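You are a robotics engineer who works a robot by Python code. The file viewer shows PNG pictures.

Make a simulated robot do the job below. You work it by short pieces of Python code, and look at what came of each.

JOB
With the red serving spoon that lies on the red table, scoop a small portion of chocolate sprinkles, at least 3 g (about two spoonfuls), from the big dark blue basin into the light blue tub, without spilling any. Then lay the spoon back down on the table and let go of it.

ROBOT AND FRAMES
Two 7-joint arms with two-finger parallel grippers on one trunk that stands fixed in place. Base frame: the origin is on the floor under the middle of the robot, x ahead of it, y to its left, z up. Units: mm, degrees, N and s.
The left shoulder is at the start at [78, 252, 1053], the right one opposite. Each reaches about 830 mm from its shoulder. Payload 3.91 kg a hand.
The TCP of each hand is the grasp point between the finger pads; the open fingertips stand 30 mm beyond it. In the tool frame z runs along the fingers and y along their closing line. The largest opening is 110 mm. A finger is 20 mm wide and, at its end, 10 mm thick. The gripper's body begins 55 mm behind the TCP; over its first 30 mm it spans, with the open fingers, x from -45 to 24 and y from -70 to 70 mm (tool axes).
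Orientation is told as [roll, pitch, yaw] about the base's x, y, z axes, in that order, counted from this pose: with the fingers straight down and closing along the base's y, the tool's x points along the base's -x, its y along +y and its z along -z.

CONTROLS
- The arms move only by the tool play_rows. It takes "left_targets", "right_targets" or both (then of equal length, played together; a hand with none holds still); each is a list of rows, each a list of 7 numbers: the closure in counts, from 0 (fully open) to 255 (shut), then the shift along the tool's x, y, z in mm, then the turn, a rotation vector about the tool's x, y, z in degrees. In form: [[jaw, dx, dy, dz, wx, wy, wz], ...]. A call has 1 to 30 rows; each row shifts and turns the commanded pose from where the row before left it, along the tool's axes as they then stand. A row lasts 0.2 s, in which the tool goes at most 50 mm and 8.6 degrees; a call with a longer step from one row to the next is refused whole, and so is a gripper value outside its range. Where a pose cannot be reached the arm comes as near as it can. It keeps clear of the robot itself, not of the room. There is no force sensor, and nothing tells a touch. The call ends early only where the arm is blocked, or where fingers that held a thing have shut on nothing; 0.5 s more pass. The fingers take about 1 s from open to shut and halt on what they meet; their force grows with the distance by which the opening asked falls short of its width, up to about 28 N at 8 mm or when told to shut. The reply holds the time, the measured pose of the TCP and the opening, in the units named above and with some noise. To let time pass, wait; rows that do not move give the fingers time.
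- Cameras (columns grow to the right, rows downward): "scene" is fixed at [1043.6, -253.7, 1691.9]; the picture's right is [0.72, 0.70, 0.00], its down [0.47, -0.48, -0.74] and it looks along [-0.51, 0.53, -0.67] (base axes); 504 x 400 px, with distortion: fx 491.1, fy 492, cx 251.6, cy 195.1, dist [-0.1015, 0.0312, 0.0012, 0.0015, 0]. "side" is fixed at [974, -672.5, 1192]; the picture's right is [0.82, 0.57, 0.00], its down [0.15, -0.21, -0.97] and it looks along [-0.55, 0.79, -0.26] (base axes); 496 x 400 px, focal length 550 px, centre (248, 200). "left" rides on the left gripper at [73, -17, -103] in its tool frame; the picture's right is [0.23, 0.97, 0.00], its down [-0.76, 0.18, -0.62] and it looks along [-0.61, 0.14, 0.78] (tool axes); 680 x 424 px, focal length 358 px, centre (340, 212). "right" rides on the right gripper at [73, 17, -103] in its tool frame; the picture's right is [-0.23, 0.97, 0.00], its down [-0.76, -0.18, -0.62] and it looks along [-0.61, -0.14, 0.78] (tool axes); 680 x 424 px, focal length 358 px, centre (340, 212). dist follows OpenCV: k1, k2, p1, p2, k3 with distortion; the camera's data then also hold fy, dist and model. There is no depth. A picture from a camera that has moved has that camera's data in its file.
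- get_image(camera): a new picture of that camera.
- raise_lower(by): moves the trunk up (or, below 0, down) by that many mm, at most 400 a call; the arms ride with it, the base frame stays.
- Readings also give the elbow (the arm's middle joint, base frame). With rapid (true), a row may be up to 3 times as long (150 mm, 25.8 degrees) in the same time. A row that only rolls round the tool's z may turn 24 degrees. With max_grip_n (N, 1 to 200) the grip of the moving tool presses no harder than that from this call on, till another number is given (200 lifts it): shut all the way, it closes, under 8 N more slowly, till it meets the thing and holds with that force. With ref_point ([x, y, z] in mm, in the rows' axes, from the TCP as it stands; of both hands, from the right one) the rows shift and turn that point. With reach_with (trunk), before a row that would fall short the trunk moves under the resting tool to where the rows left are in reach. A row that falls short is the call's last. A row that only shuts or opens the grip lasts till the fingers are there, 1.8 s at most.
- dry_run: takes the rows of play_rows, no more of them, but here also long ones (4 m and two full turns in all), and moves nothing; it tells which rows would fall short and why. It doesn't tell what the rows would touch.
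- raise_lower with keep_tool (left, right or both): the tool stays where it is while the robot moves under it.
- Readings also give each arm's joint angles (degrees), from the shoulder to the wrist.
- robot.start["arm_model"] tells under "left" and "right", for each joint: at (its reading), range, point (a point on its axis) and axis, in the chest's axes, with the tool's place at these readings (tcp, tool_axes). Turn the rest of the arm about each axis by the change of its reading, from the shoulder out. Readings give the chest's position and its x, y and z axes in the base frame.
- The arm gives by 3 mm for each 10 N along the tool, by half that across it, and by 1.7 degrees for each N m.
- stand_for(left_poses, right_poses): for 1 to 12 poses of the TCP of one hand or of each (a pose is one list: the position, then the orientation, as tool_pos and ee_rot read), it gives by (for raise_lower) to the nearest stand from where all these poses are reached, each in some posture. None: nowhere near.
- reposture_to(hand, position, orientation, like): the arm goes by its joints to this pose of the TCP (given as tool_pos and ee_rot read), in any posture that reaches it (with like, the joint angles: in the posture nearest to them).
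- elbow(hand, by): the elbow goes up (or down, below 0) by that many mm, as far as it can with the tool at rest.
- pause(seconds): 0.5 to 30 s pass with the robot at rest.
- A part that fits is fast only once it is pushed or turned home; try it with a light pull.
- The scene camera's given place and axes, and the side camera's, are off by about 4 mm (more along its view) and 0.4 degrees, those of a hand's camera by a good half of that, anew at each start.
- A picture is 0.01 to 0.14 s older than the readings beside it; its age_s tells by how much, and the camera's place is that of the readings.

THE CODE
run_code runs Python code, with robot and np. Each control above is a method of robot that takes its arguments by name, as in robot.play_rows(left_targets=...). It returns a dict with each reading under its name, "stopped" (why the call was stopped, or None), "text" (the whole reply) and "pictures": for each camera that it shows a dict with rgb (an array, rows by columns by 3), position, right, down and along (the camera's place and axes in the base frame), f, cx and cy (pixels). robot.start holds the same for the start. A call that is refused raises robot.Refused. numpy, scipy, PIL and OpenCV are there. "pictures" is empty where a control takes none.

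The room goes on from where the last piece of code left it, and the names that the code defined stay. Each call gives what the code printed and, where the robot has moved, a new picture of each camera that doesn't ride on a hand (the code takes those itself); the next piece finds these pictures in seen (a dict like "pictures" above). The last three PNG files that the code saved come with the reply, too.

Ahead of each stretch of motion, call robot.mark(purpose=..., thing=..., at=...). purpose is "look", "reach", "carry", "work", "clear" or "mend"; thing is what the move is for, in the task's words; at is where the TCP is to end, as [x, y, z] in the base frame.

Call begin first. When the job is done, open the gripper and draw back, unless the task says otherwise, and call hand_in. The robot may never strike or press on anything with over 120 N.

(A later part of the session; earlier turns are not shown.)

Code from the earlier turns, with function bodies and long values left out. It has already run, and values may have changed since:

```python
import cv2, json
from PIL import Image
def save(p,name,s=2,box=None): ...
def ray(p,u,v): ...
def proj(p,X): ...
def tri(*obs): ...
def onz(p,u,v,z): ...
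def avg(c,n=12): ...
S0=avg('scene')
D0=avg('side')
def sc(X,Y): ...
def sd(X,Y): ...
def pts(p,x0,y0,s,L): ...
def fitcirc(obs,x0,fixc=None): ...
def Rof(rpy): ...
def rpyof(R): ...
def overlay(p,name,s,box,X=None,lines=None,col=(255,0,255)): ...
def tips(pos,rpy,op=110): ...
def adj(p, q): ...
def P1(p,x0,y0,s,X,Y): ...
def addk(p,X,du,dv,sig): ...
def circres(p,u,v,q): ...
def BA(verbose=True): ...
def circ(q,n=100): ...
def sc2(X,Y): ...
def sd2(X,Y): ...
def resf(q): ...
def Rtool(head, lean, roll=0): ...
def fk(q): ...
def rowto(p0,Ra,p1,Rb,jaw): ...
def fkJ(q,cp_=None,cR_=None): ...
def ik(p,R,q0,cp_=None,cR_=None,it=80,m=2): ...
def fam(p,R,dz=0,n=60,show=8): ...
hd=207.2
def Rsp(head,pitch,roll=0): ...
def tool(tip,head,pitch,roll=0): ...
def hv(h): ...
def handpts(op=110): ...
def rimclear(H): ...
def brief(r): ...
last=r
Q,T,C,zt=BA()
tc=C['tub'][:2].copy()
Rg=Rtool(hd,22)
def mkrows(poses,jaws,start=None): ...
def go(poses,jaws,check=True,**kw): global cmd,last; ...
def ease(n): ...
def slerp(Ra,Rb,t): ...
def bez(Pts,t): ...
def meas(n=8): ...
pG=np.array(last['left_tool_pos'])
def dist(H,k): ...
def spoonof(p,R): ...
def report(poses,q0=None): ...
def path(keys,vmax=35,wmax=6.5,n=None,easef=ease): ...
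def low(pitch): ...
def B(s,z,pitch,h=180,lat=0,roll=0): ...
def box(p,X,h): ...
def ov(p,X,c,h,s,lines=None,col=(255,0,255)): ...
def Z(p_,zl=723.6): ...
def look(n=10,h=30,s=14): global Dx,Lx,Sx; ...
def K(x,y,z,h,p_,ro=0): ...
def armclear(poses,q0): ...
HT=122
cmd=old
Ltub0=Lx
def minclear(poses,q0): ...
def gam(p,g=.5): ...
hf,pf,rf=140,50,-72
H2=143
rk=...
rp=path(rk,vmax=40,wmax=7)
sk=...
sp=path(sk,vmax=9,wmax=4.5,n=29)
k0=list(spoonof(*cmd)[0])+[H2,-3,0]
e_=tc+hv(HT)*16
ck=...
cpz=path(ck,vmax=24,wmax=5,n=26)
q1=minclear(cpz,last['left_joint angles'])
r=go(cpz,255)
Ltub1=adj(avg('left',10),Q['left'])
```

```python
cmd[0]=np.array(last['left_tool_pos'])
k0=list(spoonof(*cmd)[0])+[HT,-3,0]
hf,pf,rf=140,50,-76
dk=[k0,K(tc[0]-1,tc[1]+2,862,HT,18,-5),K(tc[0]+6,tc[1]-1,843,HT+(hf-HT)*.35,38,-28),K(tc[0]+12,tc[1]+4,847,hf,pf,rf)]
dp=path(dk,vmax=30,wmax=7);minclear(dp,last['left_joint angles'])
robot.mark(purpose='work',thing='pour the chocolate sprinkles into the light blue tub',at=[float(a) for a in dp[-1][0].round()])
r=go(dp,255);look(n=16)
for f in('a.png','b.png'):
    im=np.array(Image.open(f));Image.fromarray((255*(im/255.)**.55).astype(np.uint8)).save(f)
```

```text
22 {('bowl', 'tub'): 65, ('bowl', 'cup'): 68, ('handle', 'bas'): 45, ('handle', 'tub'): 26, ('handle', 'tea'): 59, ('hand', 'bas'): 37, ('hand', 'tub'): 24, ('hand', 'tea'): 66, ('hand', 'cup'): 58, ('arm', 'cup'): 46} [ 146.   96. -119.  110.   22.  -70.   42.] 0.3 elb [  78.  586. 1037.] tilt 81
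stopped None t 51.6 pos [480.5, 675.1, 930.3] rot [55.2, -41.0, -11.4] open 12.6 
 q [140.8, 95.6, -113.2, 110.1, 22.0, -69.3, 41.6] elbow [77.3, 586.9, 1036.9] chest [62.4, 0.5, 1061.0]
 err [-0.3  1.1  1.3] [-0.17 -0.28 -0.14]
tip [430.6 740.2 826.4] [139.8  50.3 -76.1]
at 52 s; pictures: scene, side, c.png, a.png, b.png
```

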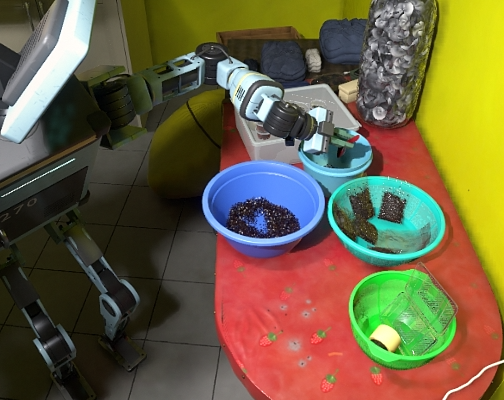

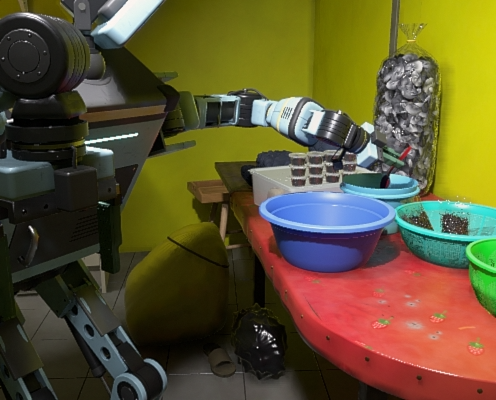

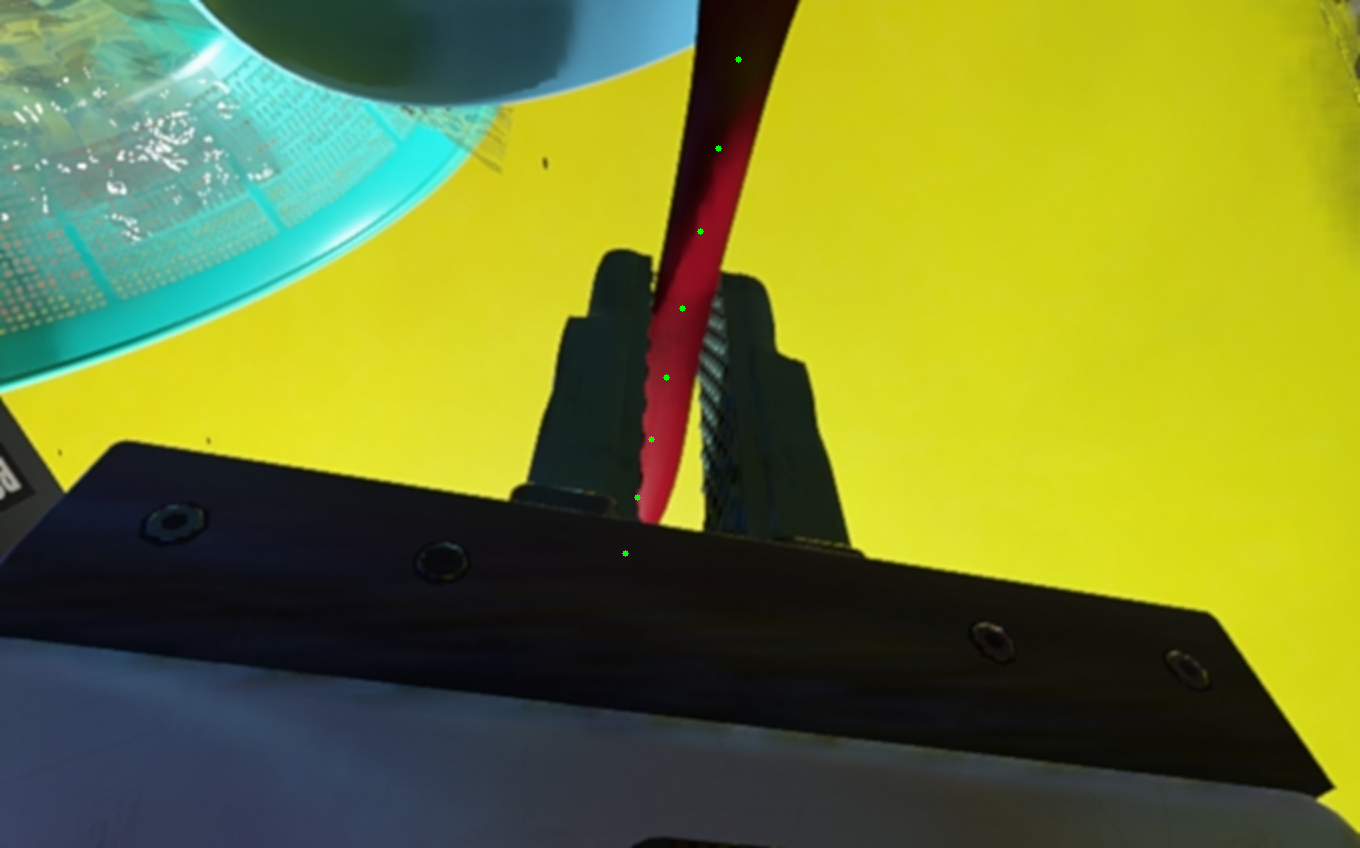

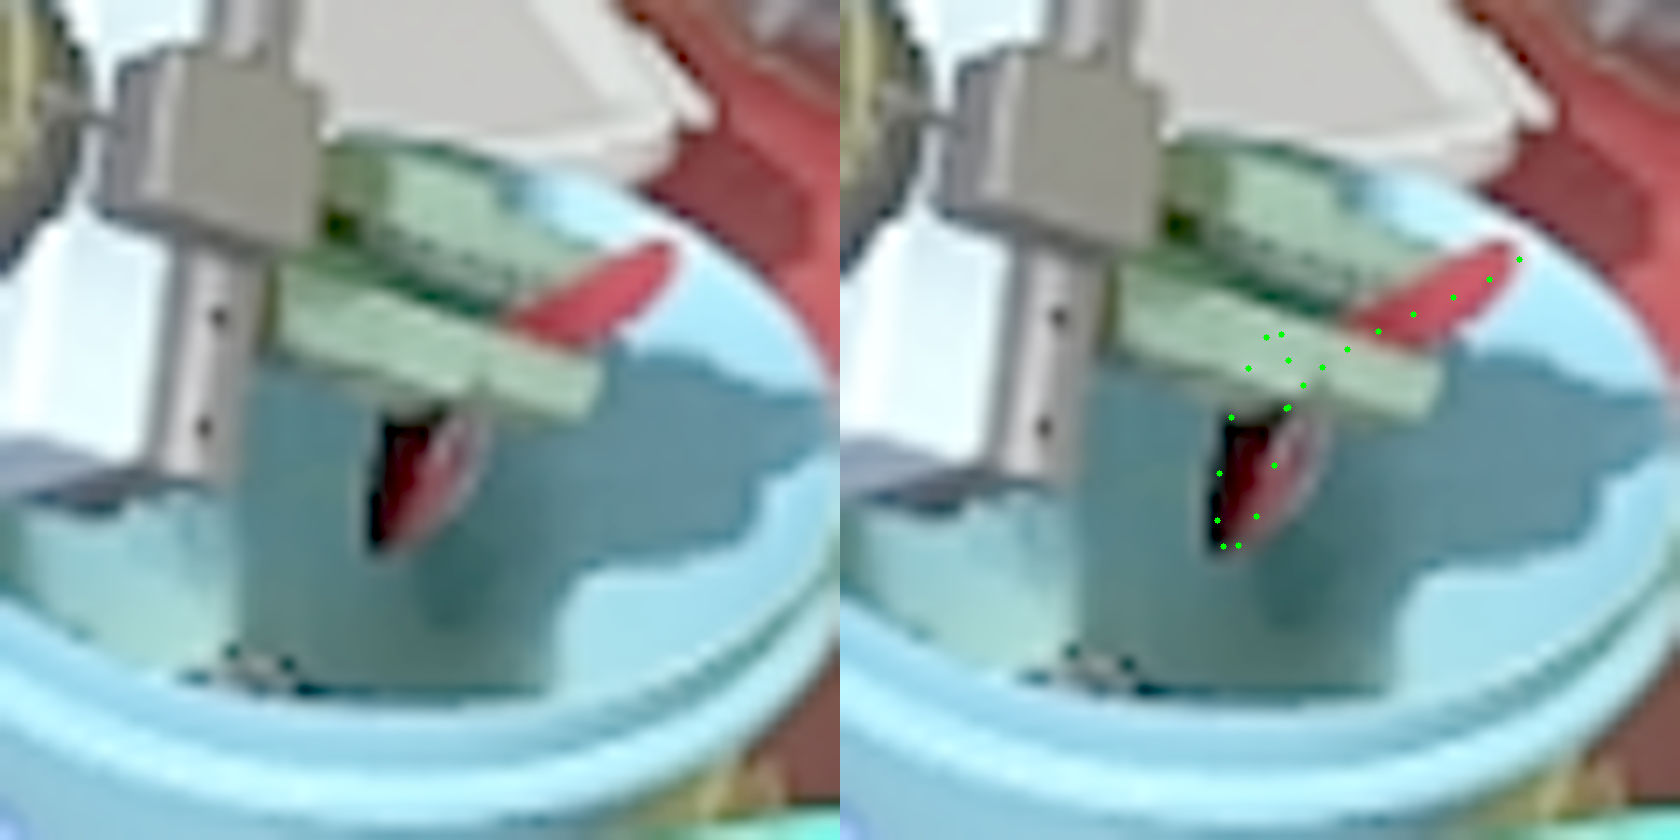

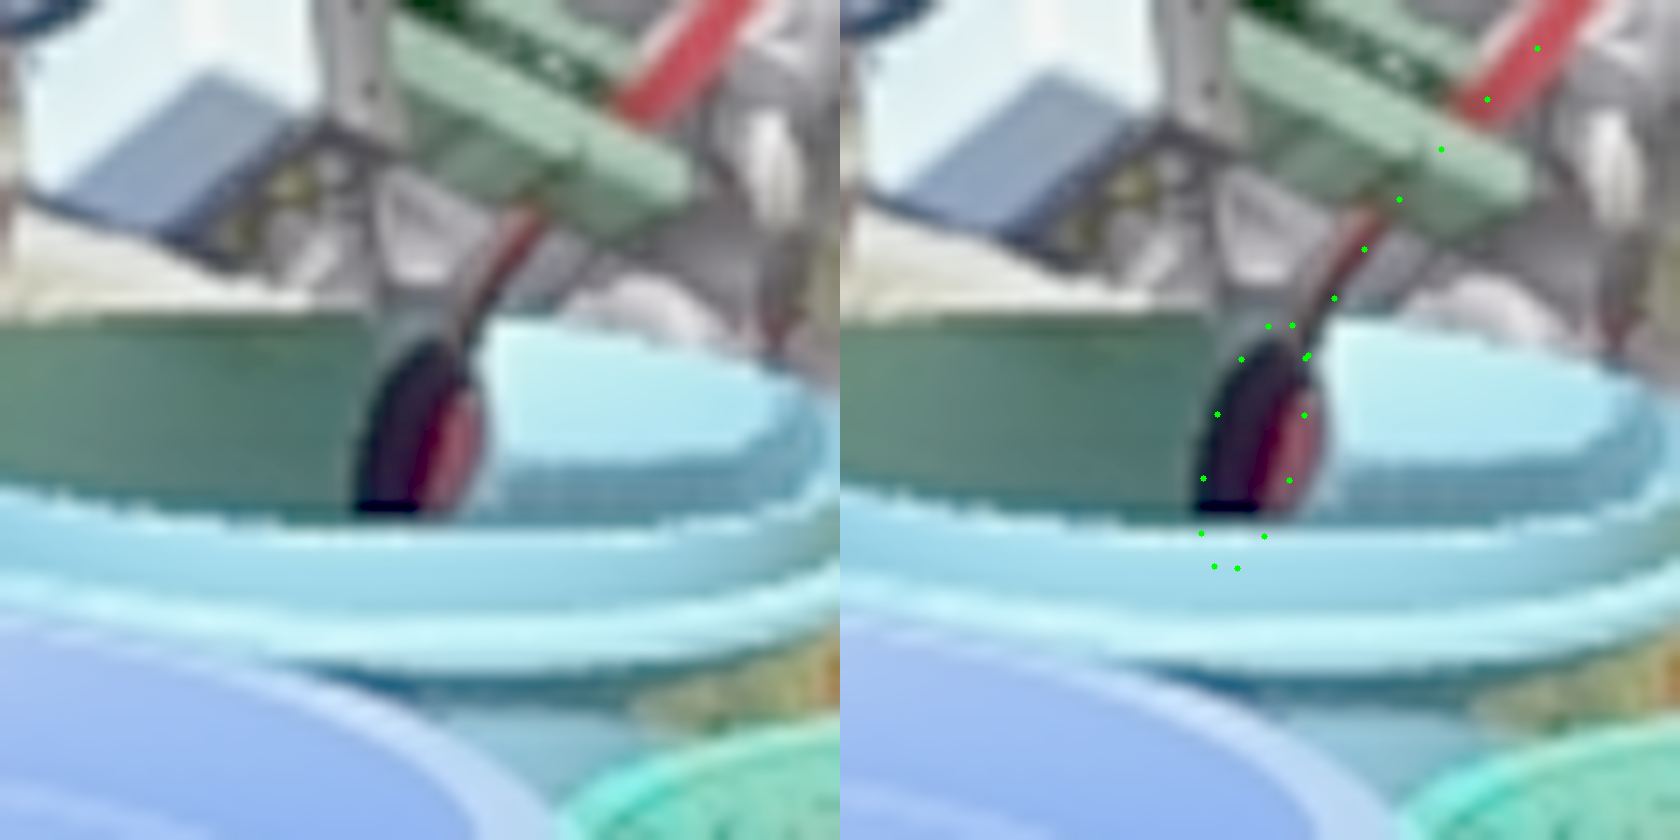

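```python
cmd[0]=np.array(last['left_tool_pos'])
k0=list(spoonof(*cmd)[0])+[hf,pf,rf]
pP=pG+np.array([6,12,0.3]);tP=spoonof(pP,Rg)[0]
bk=[k0,[418,722,875,146,38,-54],[400,680,905,157,20,-25],[392,610,915,170,4,0],[430,430,905,190,0,0],[490,250,880,204,0,0],list(tP+[-2,2,70])+[hd,0,0],list(tP+[0,0,12])+[hd,0,0]]
bp=path(bk,vmax=42,wmax=7.5);report(bp);minclear(bp,last['left_joint angles'])
pL=np.array(last['left_tool_pos']);RL=Rof(last['left_ee_rot'])
def camat(p,R):
    M=R@RL.T;o=dict(Lx);o['position']=p+M@(Lx['position']-pL)
    for k in('right','down','along'): o[k]=M@Lx[k]
    return o
pile=onz(Ltub1,325,5,722);print(pile)
for i,(p,R) in enumerate(bp[:22]): print(i,p.round(),proj(camat(p,R),pile).round())
```

```text
[429. 739. 833.] [141.  49. -74.] | tub 67.1 z829 | tub 63.1 z871 | basin 47.1 z887 | step 5 2.3 [ 141   95 -112  110   25  -70   38] 0 elb 1041
[427. 737. 841.] [141.  47. -71.] | tub 68.3 z836 | tub 66.2 z878 | tub 57.1 z899 | step 7 2.9 [ 142   95 -111  110   28  -70   33] 0 elb 1042
[425. 734. 849.] [142.  45. -67.] | tub 69.3 z845 | tub 69.8 z885 | tub 64.9 z912 | step 7 3.5 [ 143   95 -110  109   32  -71   28] 0 elb 1043
[423. 731. 859.] [143.  43. -63.] | tub 70.3 z854 | tub 73.1 z892 | tub 69.8 z921 | step 8 4.1 [ 144   94 -108  108   37  -73   22] 0 elb 1046
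[420. 726. 868.] [145.  40. -58.] | tub 70.7 z863 | tub 76.1 z900 | tub 74.1 z926 | step 8 4.6 [ 145   93 -107  107   42  -75   16] 0 elb 1049
[418. 721. 876.] [146.  38. -53.] | tub 70.2 z870 | tub 78.1 z905 | tub 77.0 z929 | step 7 5.1 [ 146   91 -106  105   47  -78   11] 0 elb 1054
[414. 715. 883.] [148.  34. -48.] | tub 68.5 z878 | tub 78.7 z910 | tub 78.7 z931 | step 6 5.5 [ 146   89 -105  102   52  -81    6] 0 elb 1060
[411. 708. 890.] [150.  31. -42.] | tub 65.9 z884 | tub 78.4 z914 | tub 79.8 z933 | step 6 5.9 [ 147   86 -105   99   57  -85    1] 0 elb 1067
[407. 700. 896.] [152.  27. -37.] | tub 62.6 z891 | tub 77.2 z917 | tub 80.2 z933 | step 6 6.2 [ 147   83 -104   94   62  -89   -3] 0 elb 1075
[403. 691. 901.] [155.  24. -31.] | tub 59.2 z896 | tub 75.1 z919 | tub 79.9 z932 | step 7 6.5 [ 147   79 -104   90   67  -92   -6] 0 elb 1083
[400. 679. 905.] [157.  20. -25.] | tub 56.2 z899 | tub 72.1 z920 | tub 79.0 z930 | step 8 6.8 [ 146   75 -105   84   72  -96   -9] 0 elb 1091
[398. 668. 908.] [160.  16. -18.] | tub 54.6 z901 | tub 69.3 z920 | tub 78.3 z926 | step 8 7.0 [ 145   71 -105   77   77  -99  -12] 0 elb 1097
[396. 657. 911.] [162.  12. -12.] | tub 52.7 z902 | tub 67.2 z920 | tub 77.9 z922 | step 8 7.2 [ 144   67 -105   69   82 -103  -15] 0 elb 1101
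[394. 643. 913.] [165.   9.  -6.] | tub 50.7 z903 | tub 66.2 z919 | tub 74.3 z917 | step 10 7.3 [ 142   63 -105   61   87 -106  -18] 0 elb 1103
[392. 620. 915.] [168.   5.  -1.] | tub 50.6 z903 | tub 65.4 z916 | basin 71.1 z912 | step 15 7.3 [ 139   58 -105   53   92 -110  -19] 0 elb 1101
[395. 579. 914.] [174.   3.   0.] | basin 58.5 z902 | basin 70.3 z908 | basin 63.7 z907 | step 29 6.2 [ 138   56 -105   53   95 -112  -10] 0 elb 1099
[403. 538. 912.] [179.   1.   0.] | basin 63.4 z899 | basin 63.2 z902 | basin 59.0 z902 | step 32 4.9 [ 136   54 -104   54   98 -113   -2] 0 elb 1097
[413. 498. 910.] [-177.    1.    0.] | basin 80.6 z896 | basin 57.4 z898 | basin 54.8 z898 | step 32 4.4 [ 135   51 -103   55  101 -113    6] 0 elb 1095
[423. 458. 907.] [-173.    0.    0.] | basin 96.3 z893 | basin 53.4 z893 | basin 51.0 z894 | step 32 4.0 [ 134   49 -102   55  103 -112   14] 0 elb 1093
[433. 420. 904.] [-169.    0.    0.] | basin 94.7 z890 | basin 51.1 z890 | basin 47.7 z891 | step 32 3.6 [ 133   47 -102   56  106 -111   21] 0 elb 1091
[444. 382. 901.] [-166.    0.    0.] | basin 75.5 z887 | basin 49.0 z887 | basin 44.7 z888 | step 32 3.2 [ 132   44 -101   57  108 -110   28] 0 elb 1090
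[456. 346. 898.] [-163.    0.    0.] | basin 52.9 z884 | basin 49.1 z884 | basin 41.4 z884 | step 31 2.9 [ 131   42 -100   56  110 -109   33] 0 elb 1088
[468. 312. 894.] [-160.    0.    0.] | basin 37.0 z880 | basin 48.8 z879 | basin 40.6 z880 | step 31 2.6 [ 131   39 -100   55  111 -107   38] 0 elb 1086
[479. 279. 888.] [-158.    0.    0.] | basin 31.9 z874 | basin 44.2 z874 | basin 46.1 z874 | step 30 2.3 [ 130   35  -99   54  112 -106   42] 0 elb 1083
[490. 249. 880.] [-156.    0.    0.] | basin 38.3 z866 | basin 51.6 z865 | basin 56.2 z866 | step 29 2.0 [ 129   32  -99   51  113 -104   45] 0 elb 1078
[499. 225. 862.] [-154.    0.    0.] | basin 46.5 z848 | basin 63.4 z848 | basin 67.4 z849 | step 28 1.4 [ 127   29  -99   49  113 -102   47] 0 elb 1069
[506. 208. 840.] [-154.    0.    0.] | basin 59.5 z826 | basin 76.7 z826 | basin 79.3 z827 | step 27 1.0 [ 125   27  -99   47  113 -100   47] 0 elb 1058
[510. 197. 818.] [-153.    0.    0.] | basin 73.2 z804 | basin 89.7 z803 | basin 72.8 z804 | step 25 0.6 [122  25 -99  45 113 -98  47] 0 elb 1046
[512. 194. 795.] [-153.    0.    0.] | basin 85.2 z781 | basin 100.5 z781 | basin 61.3 z782 | step 23 0.1 [ 120   23 -100   42  112  -96   46] 0 elb 1034
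[513. 193. 775.] [-153.    0.    0.] | basin 97.1 z761 | basin 111.2 z761 | basin 55.7 z762 | step 20 0.0 [ 118   22 -100   40  112  -95   44] 0 elb 1023
[513. 193. 759.] [-153.    0.    0.] | basin 107.2 z745 | green 119.9 z745 | basin 54.4 z745 | step 17 0.0 [ 117   21 -100   38  111  -94   43] 0 elb 1014
[514. 193. 746.] [-153.    0.    0.] | basin 114.8 z732 | green 122.4 z732 | basin 55.6 z732 | step 13 0.0 [ 116   20 -100   37  111  -93   42] 0 elb 1007
32 {('bowl', 'bas'): 32, ('bowl', 'tub'): 51, ('handle', 'bas'): 44, ('handle', 'tub'): 63, ('hand', 'bas'): 41, ('hand', 'tub'): 48, ('hand', 'gre'): 61, ('arm', 'bas'): 60, ('arm', 'gre'): 65, ('arm', 'cup'): 52} [ 116.   20. -100.   37.  111.  -93.   42.] 0.3 elb [ 397.  340. 1007.] tilt 0
[406.19128998 735.57117342 722.        ]
0 [481. 673. 935.] [[ 256. -922.]]
1 [482. 671. 941.] [[ 237. -869.]]
2 [484. 668. 948.] [[ 222. -797.]]
3 [486. 664. 954.] [[ 215. -710.]]
4 [488. 660. 960.] [[ 216. -615.]]
5 [490. 655. 965.] [[ 228. -519.]]
6 [493. 650. 967.] [[ 245. -428.]]
7 [496. 645. 969.] [[ 267. -346.]]
8 [499. 639. 969.] [[ 292. -275.]]
9 [502. 633. 968.] [[ 320. -215.]]
10 [506. 627. 965.] [[ 350. -164.]]
11 [509. 621. 961.] [[ 381. -123.]]
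12 [513. 615. 956.] [[413. -87.]]
13 [516. 607. 951.] [[448. -55.]]
14 [519. 594. 944.] [[490. -21.]]
15 [525. 566. 938.] [[531.   8.]]
16 [534. 536. 934.] [[570.  30.]]
17 [543. 506. 929.] [[607.  53.]]
18 [553. 475. 926.] [[641.  78.]]
19 [561. 445. 922.] [[672. 104.]]
20 [571. 414. 919.] [[700. 130.]]
21 [581. 385. 916.] [[725. 156.]]
at 52 s; pictures: none, as the robot has not moved
```

```python
kmid=[402,535,903,178,1,0]
bk=[k0,[418,722,875,146,38,-54],[400,675,900,157,20,-25],[395,605,905,169,6,-3],kmid]
bp=path(bk,vmax=42,wmax=7.5);minclear(bp,last['left_joint angles'])
robot.mark(purpose='carry',thing='red serving spoon back to the red table',at=[float(a) for a in pP.round()])
r=go(bp,255)
if r:
    look();Ltub2=adj(avg('left',10),Q['left']);save(gam(Ltub2,.7),'b.png',6,(440,0,680,200))
```

```text
17 {('bowl', 'bas'): 49, ('bowl', 'tub'): 42, ('handle', 'bas'): 52, ('handle', 'tub'): 59, ('hand', 'bas'): 48, ('hand', 'tub'): 48, ('arm', 'cup'): 52} [ 135.   54. -105.   56.   98. -112.   -1.] 0.1 elb [ 293.  505. 1093.] tilt 1
stopped None t 55.4 pos [533.0, 528.7, 922.9] rot [-0.1, 21.0, -2.1] open 12.6 
 q [137.1, 54.0, -107.7, 56.5, 100.1, -110.5, -1.0] elbow [293.1, 503.7, 1094.8] chest [62.6, 0.4, 1062.8]
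 err [ 0.3 -2.  -0.5] [-0.09  0.   -0.06]
tip [402.3 533.1 902.5] [177.9   1.    0.1]
at 56 s; pictures: scene, side, a.png, c.png, b.png
```

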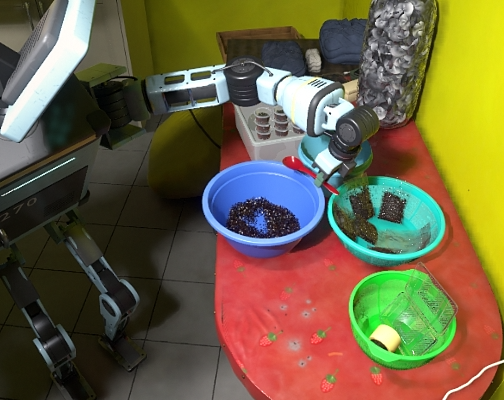

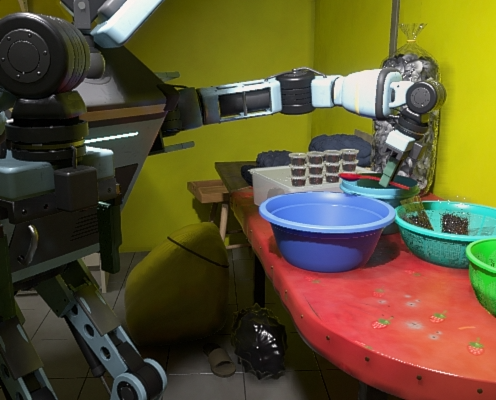

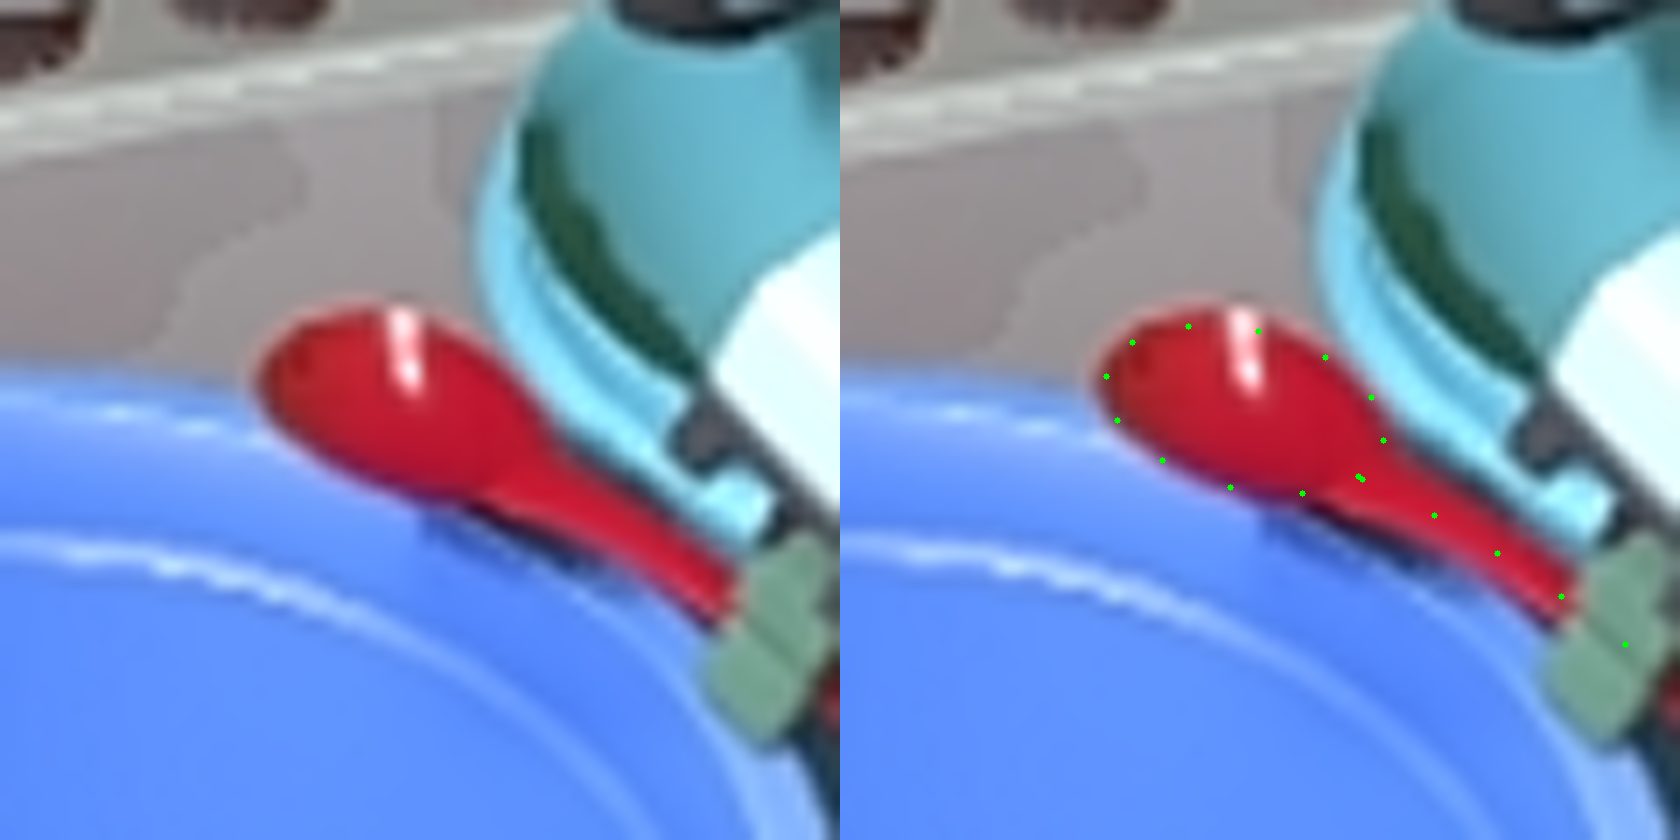

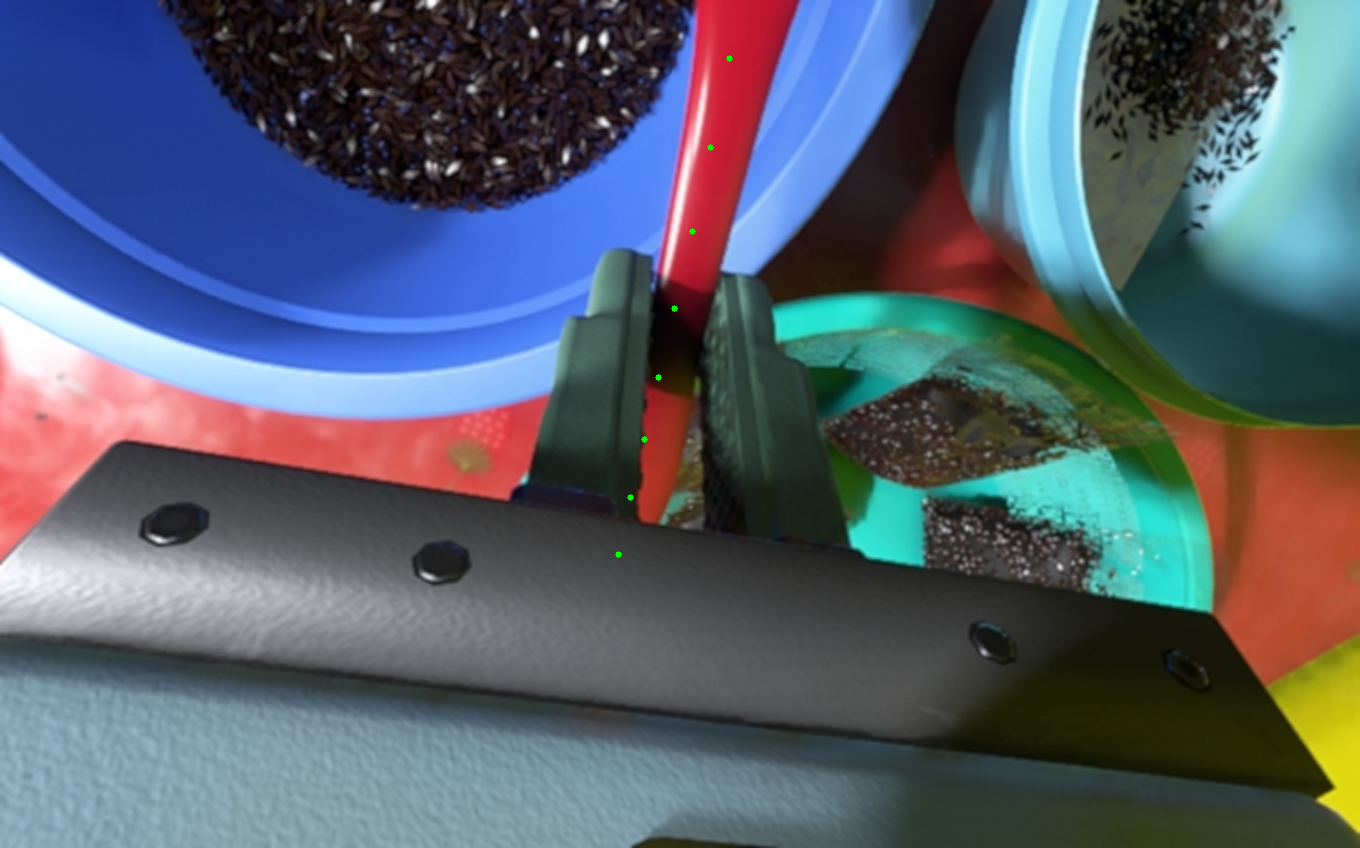

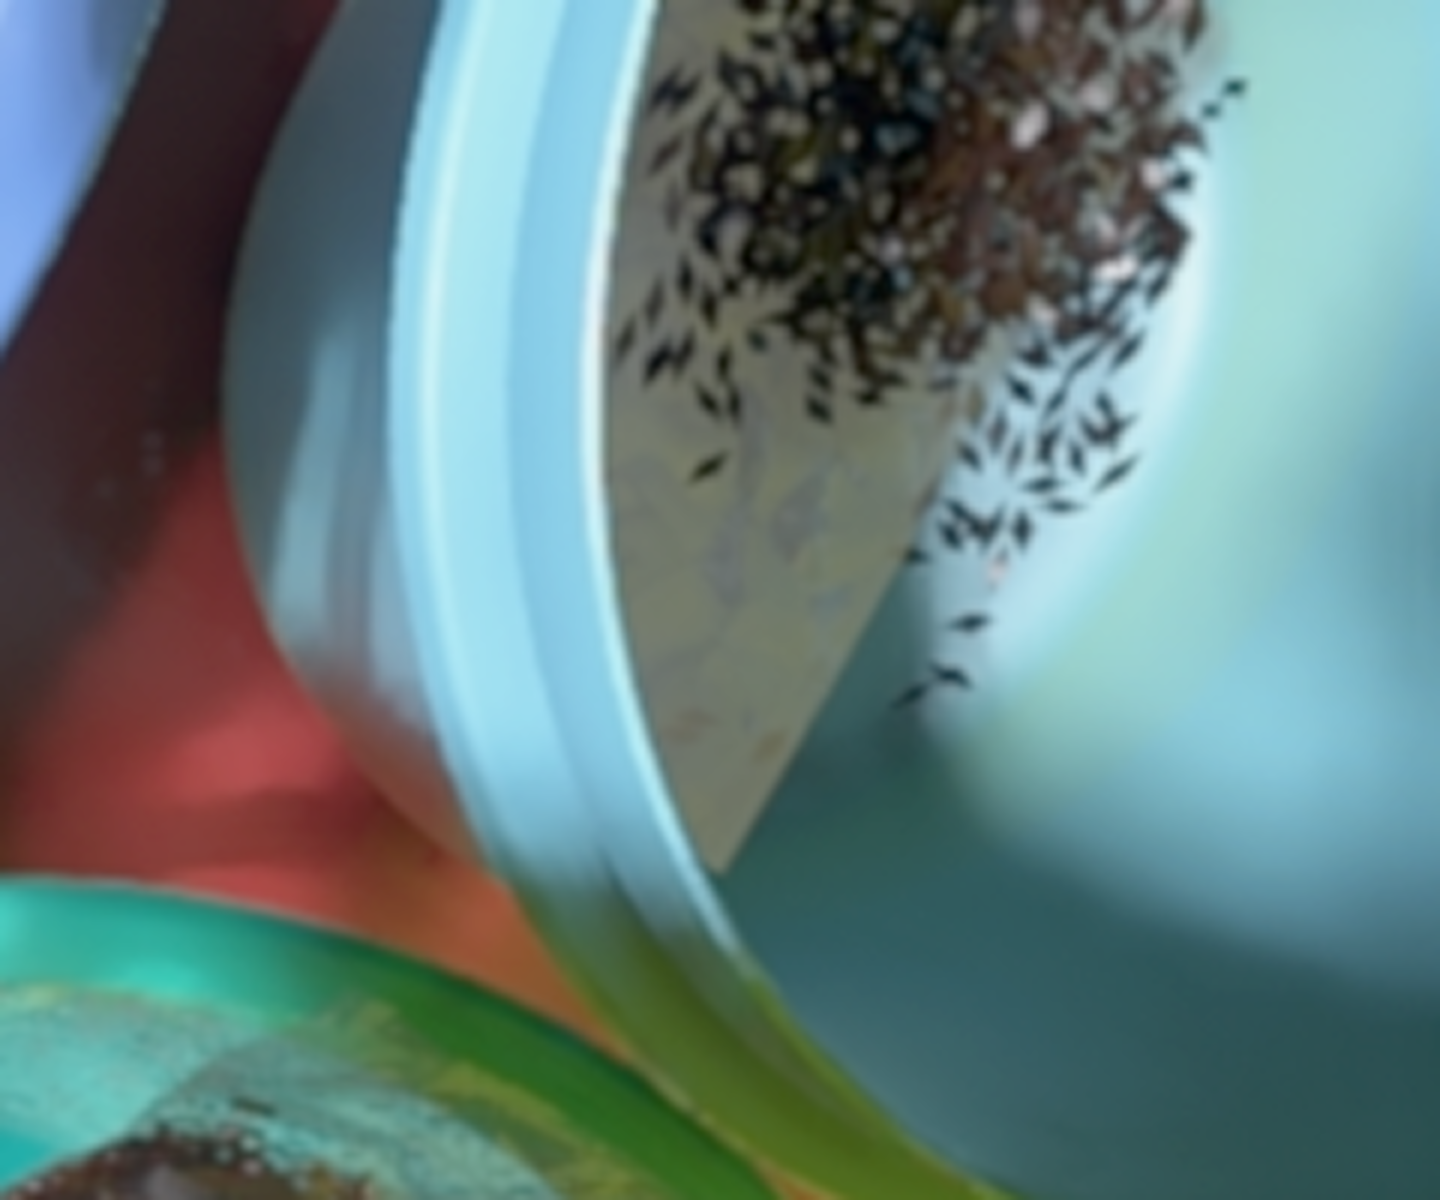

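```python
poly=np.array([onz(*P1(Ltub2,440,0,6,*a),723)[:2] for a in [(740,0),(690,160),(720,270),(870,380),(1000,330),(1130,310),(1190,220),(1200,0)]])
print('dense visible area mm2',cv2.contourArea(poly.astype(np.float32)),'extent',np.ptp(poly,axis=0).round())
print('grain length',np.linalg.norm(onz(*P1(Ltub1,160,0,5,828,351),723)-onz(*P1(Ltub1,160,0,5,874,351),723)).round(1))
cmd[0]=np.array(last['left_tool_pos'])
k0=list(spoonof(*cmd)[0])+[178,1,0]
bk=[k0,[432,420,900,191,0,0],[490,250,882,204,0,0],list(tP+[-2,2,70])+[hd,0,0],list(tP+[0,0,8])+[hd,0,0]]
bp=path(bk,vmax=42,wmax=7.5);minclear(bp,last['left_joint angles'])
robot.mark(purpose='carry',thing='red serving spoon back to the red table',at=[float(a) for a in pP.round()])
r=go(bp,255)
if r and r['stopped'] is None:
    cmd[0]=np.array(r['left_tool_pos']);a=cmd[0].copy();b=np.r_[a[:2],pG[2]+0.1]
    r=go([(a+(b-a)*t,Rg) for t in (.5,.85,1)],255)
look()
```

```text
dense visible area mm2 2985.8919114368036 extent [55. 77.]
grain length 7.4
15 {('bowl', 'bas'): 33, ('handle', 'bas'): 46, ('hand', 'bas'): 39, ('hand', 'gre'): 59, ('arm', 'bas'): 59, ('arm', 'gre'): 61} [ 116.   20. -104.   36.  114.  -92.   41.] 0.3 elb [ 398.  337. 1008.] tilt 0
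stopped None t 59.0 pos [631.5, 254.2, 759.5] rot [-0.1, 22.2, 27.3] open 12.6 
 q [115.5, 19.4, -102.9, 34.6, 113.6, -92.4, 40.6] elbow [397.9, 336.0, 1008.4] chest [61.9, 0.2, 1064.7]
 err [ 1.4  1.5 -0.4] [-0.17  0.14  0.14]
stopped None t 59.8 pos [631.1, 253.8, 751.6] rot [-0.1, 22.2, 27.3] open 12.6 
 q [114.7, 18.9, -102.8, 33.5, 113.4, -92.1, 40.0] elbow [395.7, 332.8, 1002.4] chest [61.8, 0.2, 1064.7]
 err [-0.4 -0.4 -0.1] [-0.17  0.14  0.14]
tip [514.7 193.3 734. ] [-152.7   -0.2    0.1]
at 60 s; pictures: scene, side, a.png, b.png, c.png
```

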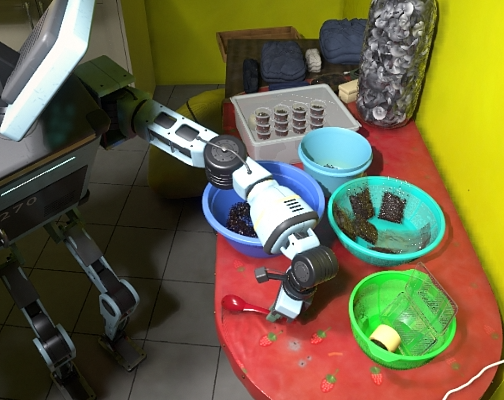

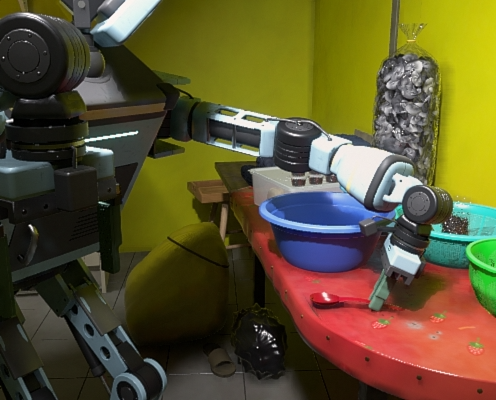

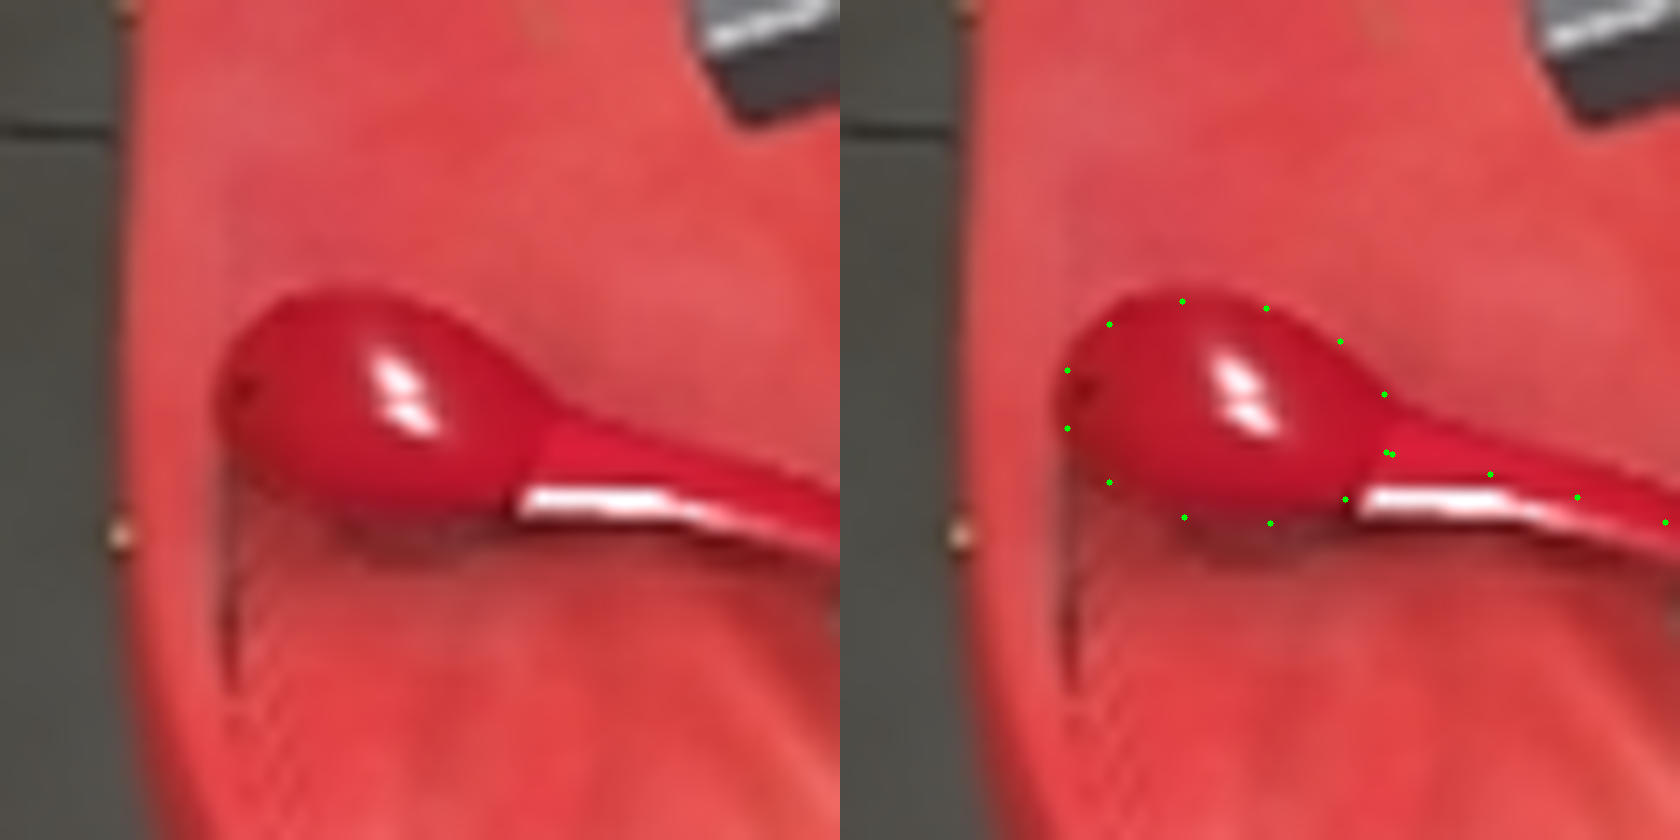

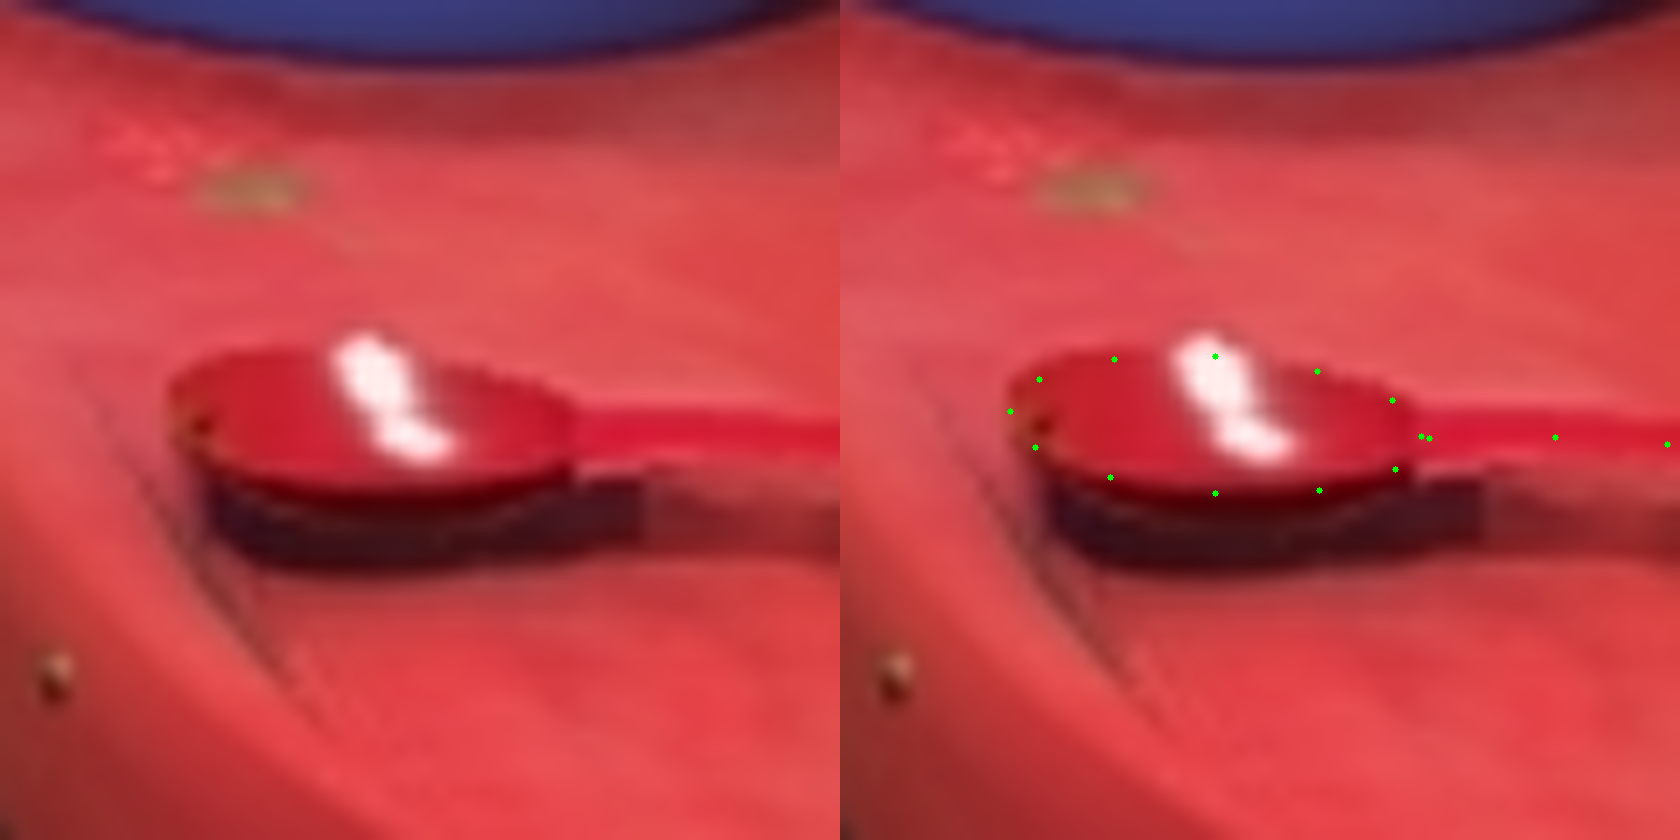

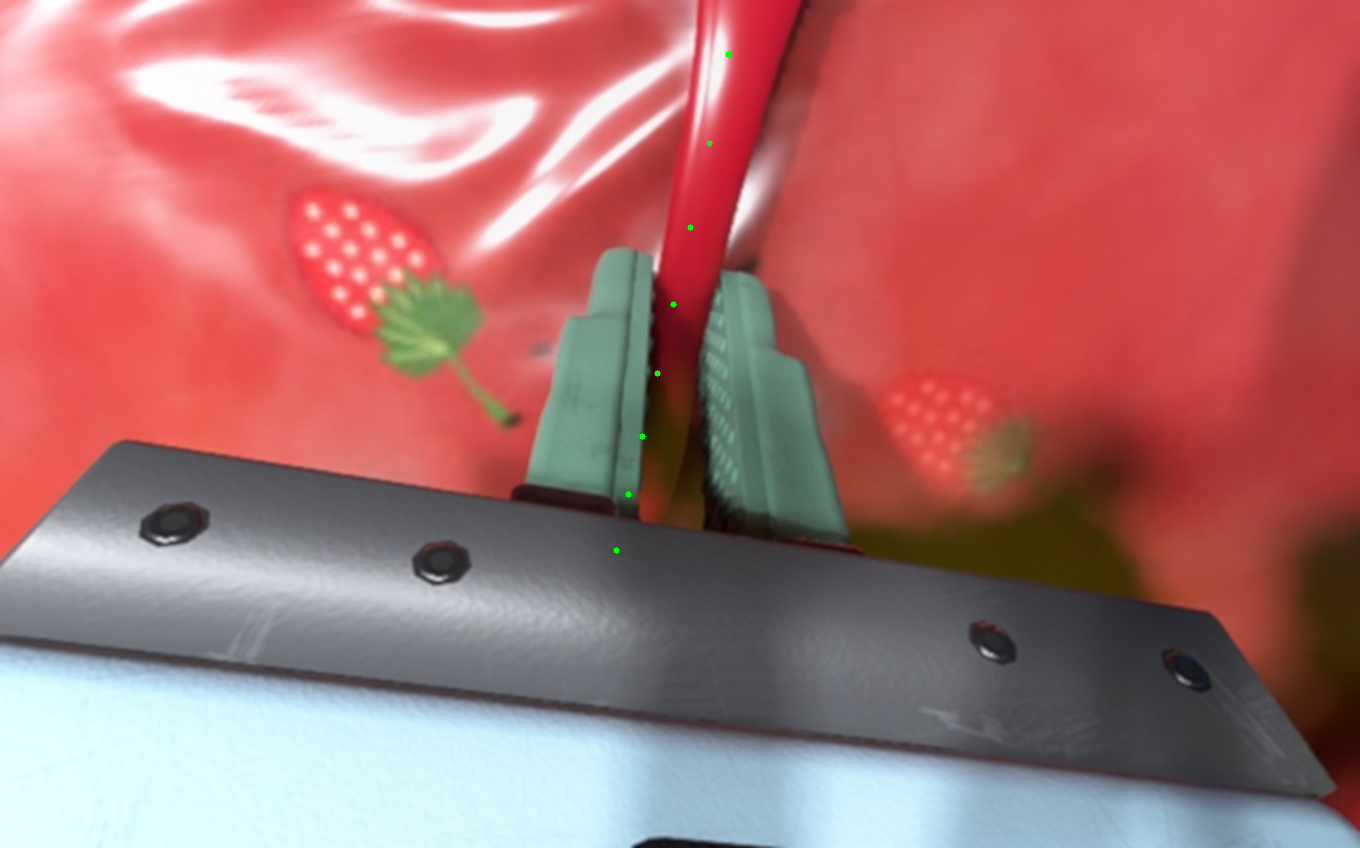

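```python
a=cmd[0].copy();end=np.array([565.,222,920]);Re=Rtool(hd,14)
poses=[(a,Rg)]+[(bez([a,a+[0,0,100],end],t),slerp(Rg,Re,t)) for t in ease(9)]
jaws=[165,165,165,150,120,90,60,30,0,0]
robot.mark(purpose='clear',thing='red serving spoon',at=[float(x) for x in end])
r=go(poses,jaws)
Sf=avg('scene');Df=avg('side');Lf=avg('left',6)
save(Lf,'a.png',2)
Image.fromarray(np.hstack([cv2.resize(p['rgb'][70:400,190:470],None,fx=3,fy=3,interpolation=cv2.INTER_CUBIC) for p in (S0,Sf)])).save('b.png')
Image.fromarray(np.hstack([cv2.resize(p['rgb'][130:400,216:496],None,fx=3,fy=3,interpolation=cv2.INTER_CUBIC) for p in (D0,Df)])).save('c.png')
```

```text
stopped None t 62.6 pos [564.8, 222.0, 919.6] rot [0.1, 14.1, 27.4] open 109.5 
 q [136.1, 36.6, -102.7, 79.8, 114.5, -92.3, 69.2] elbow [358.0, 426.6, 1113.9] chest [61.7, 0.2, 1064.4]
 err [-0.2  0.  -0.4] [0.04 0.13 0.18]
at 63 s; pictures: scene, side, a.png, b.png, c.png
```

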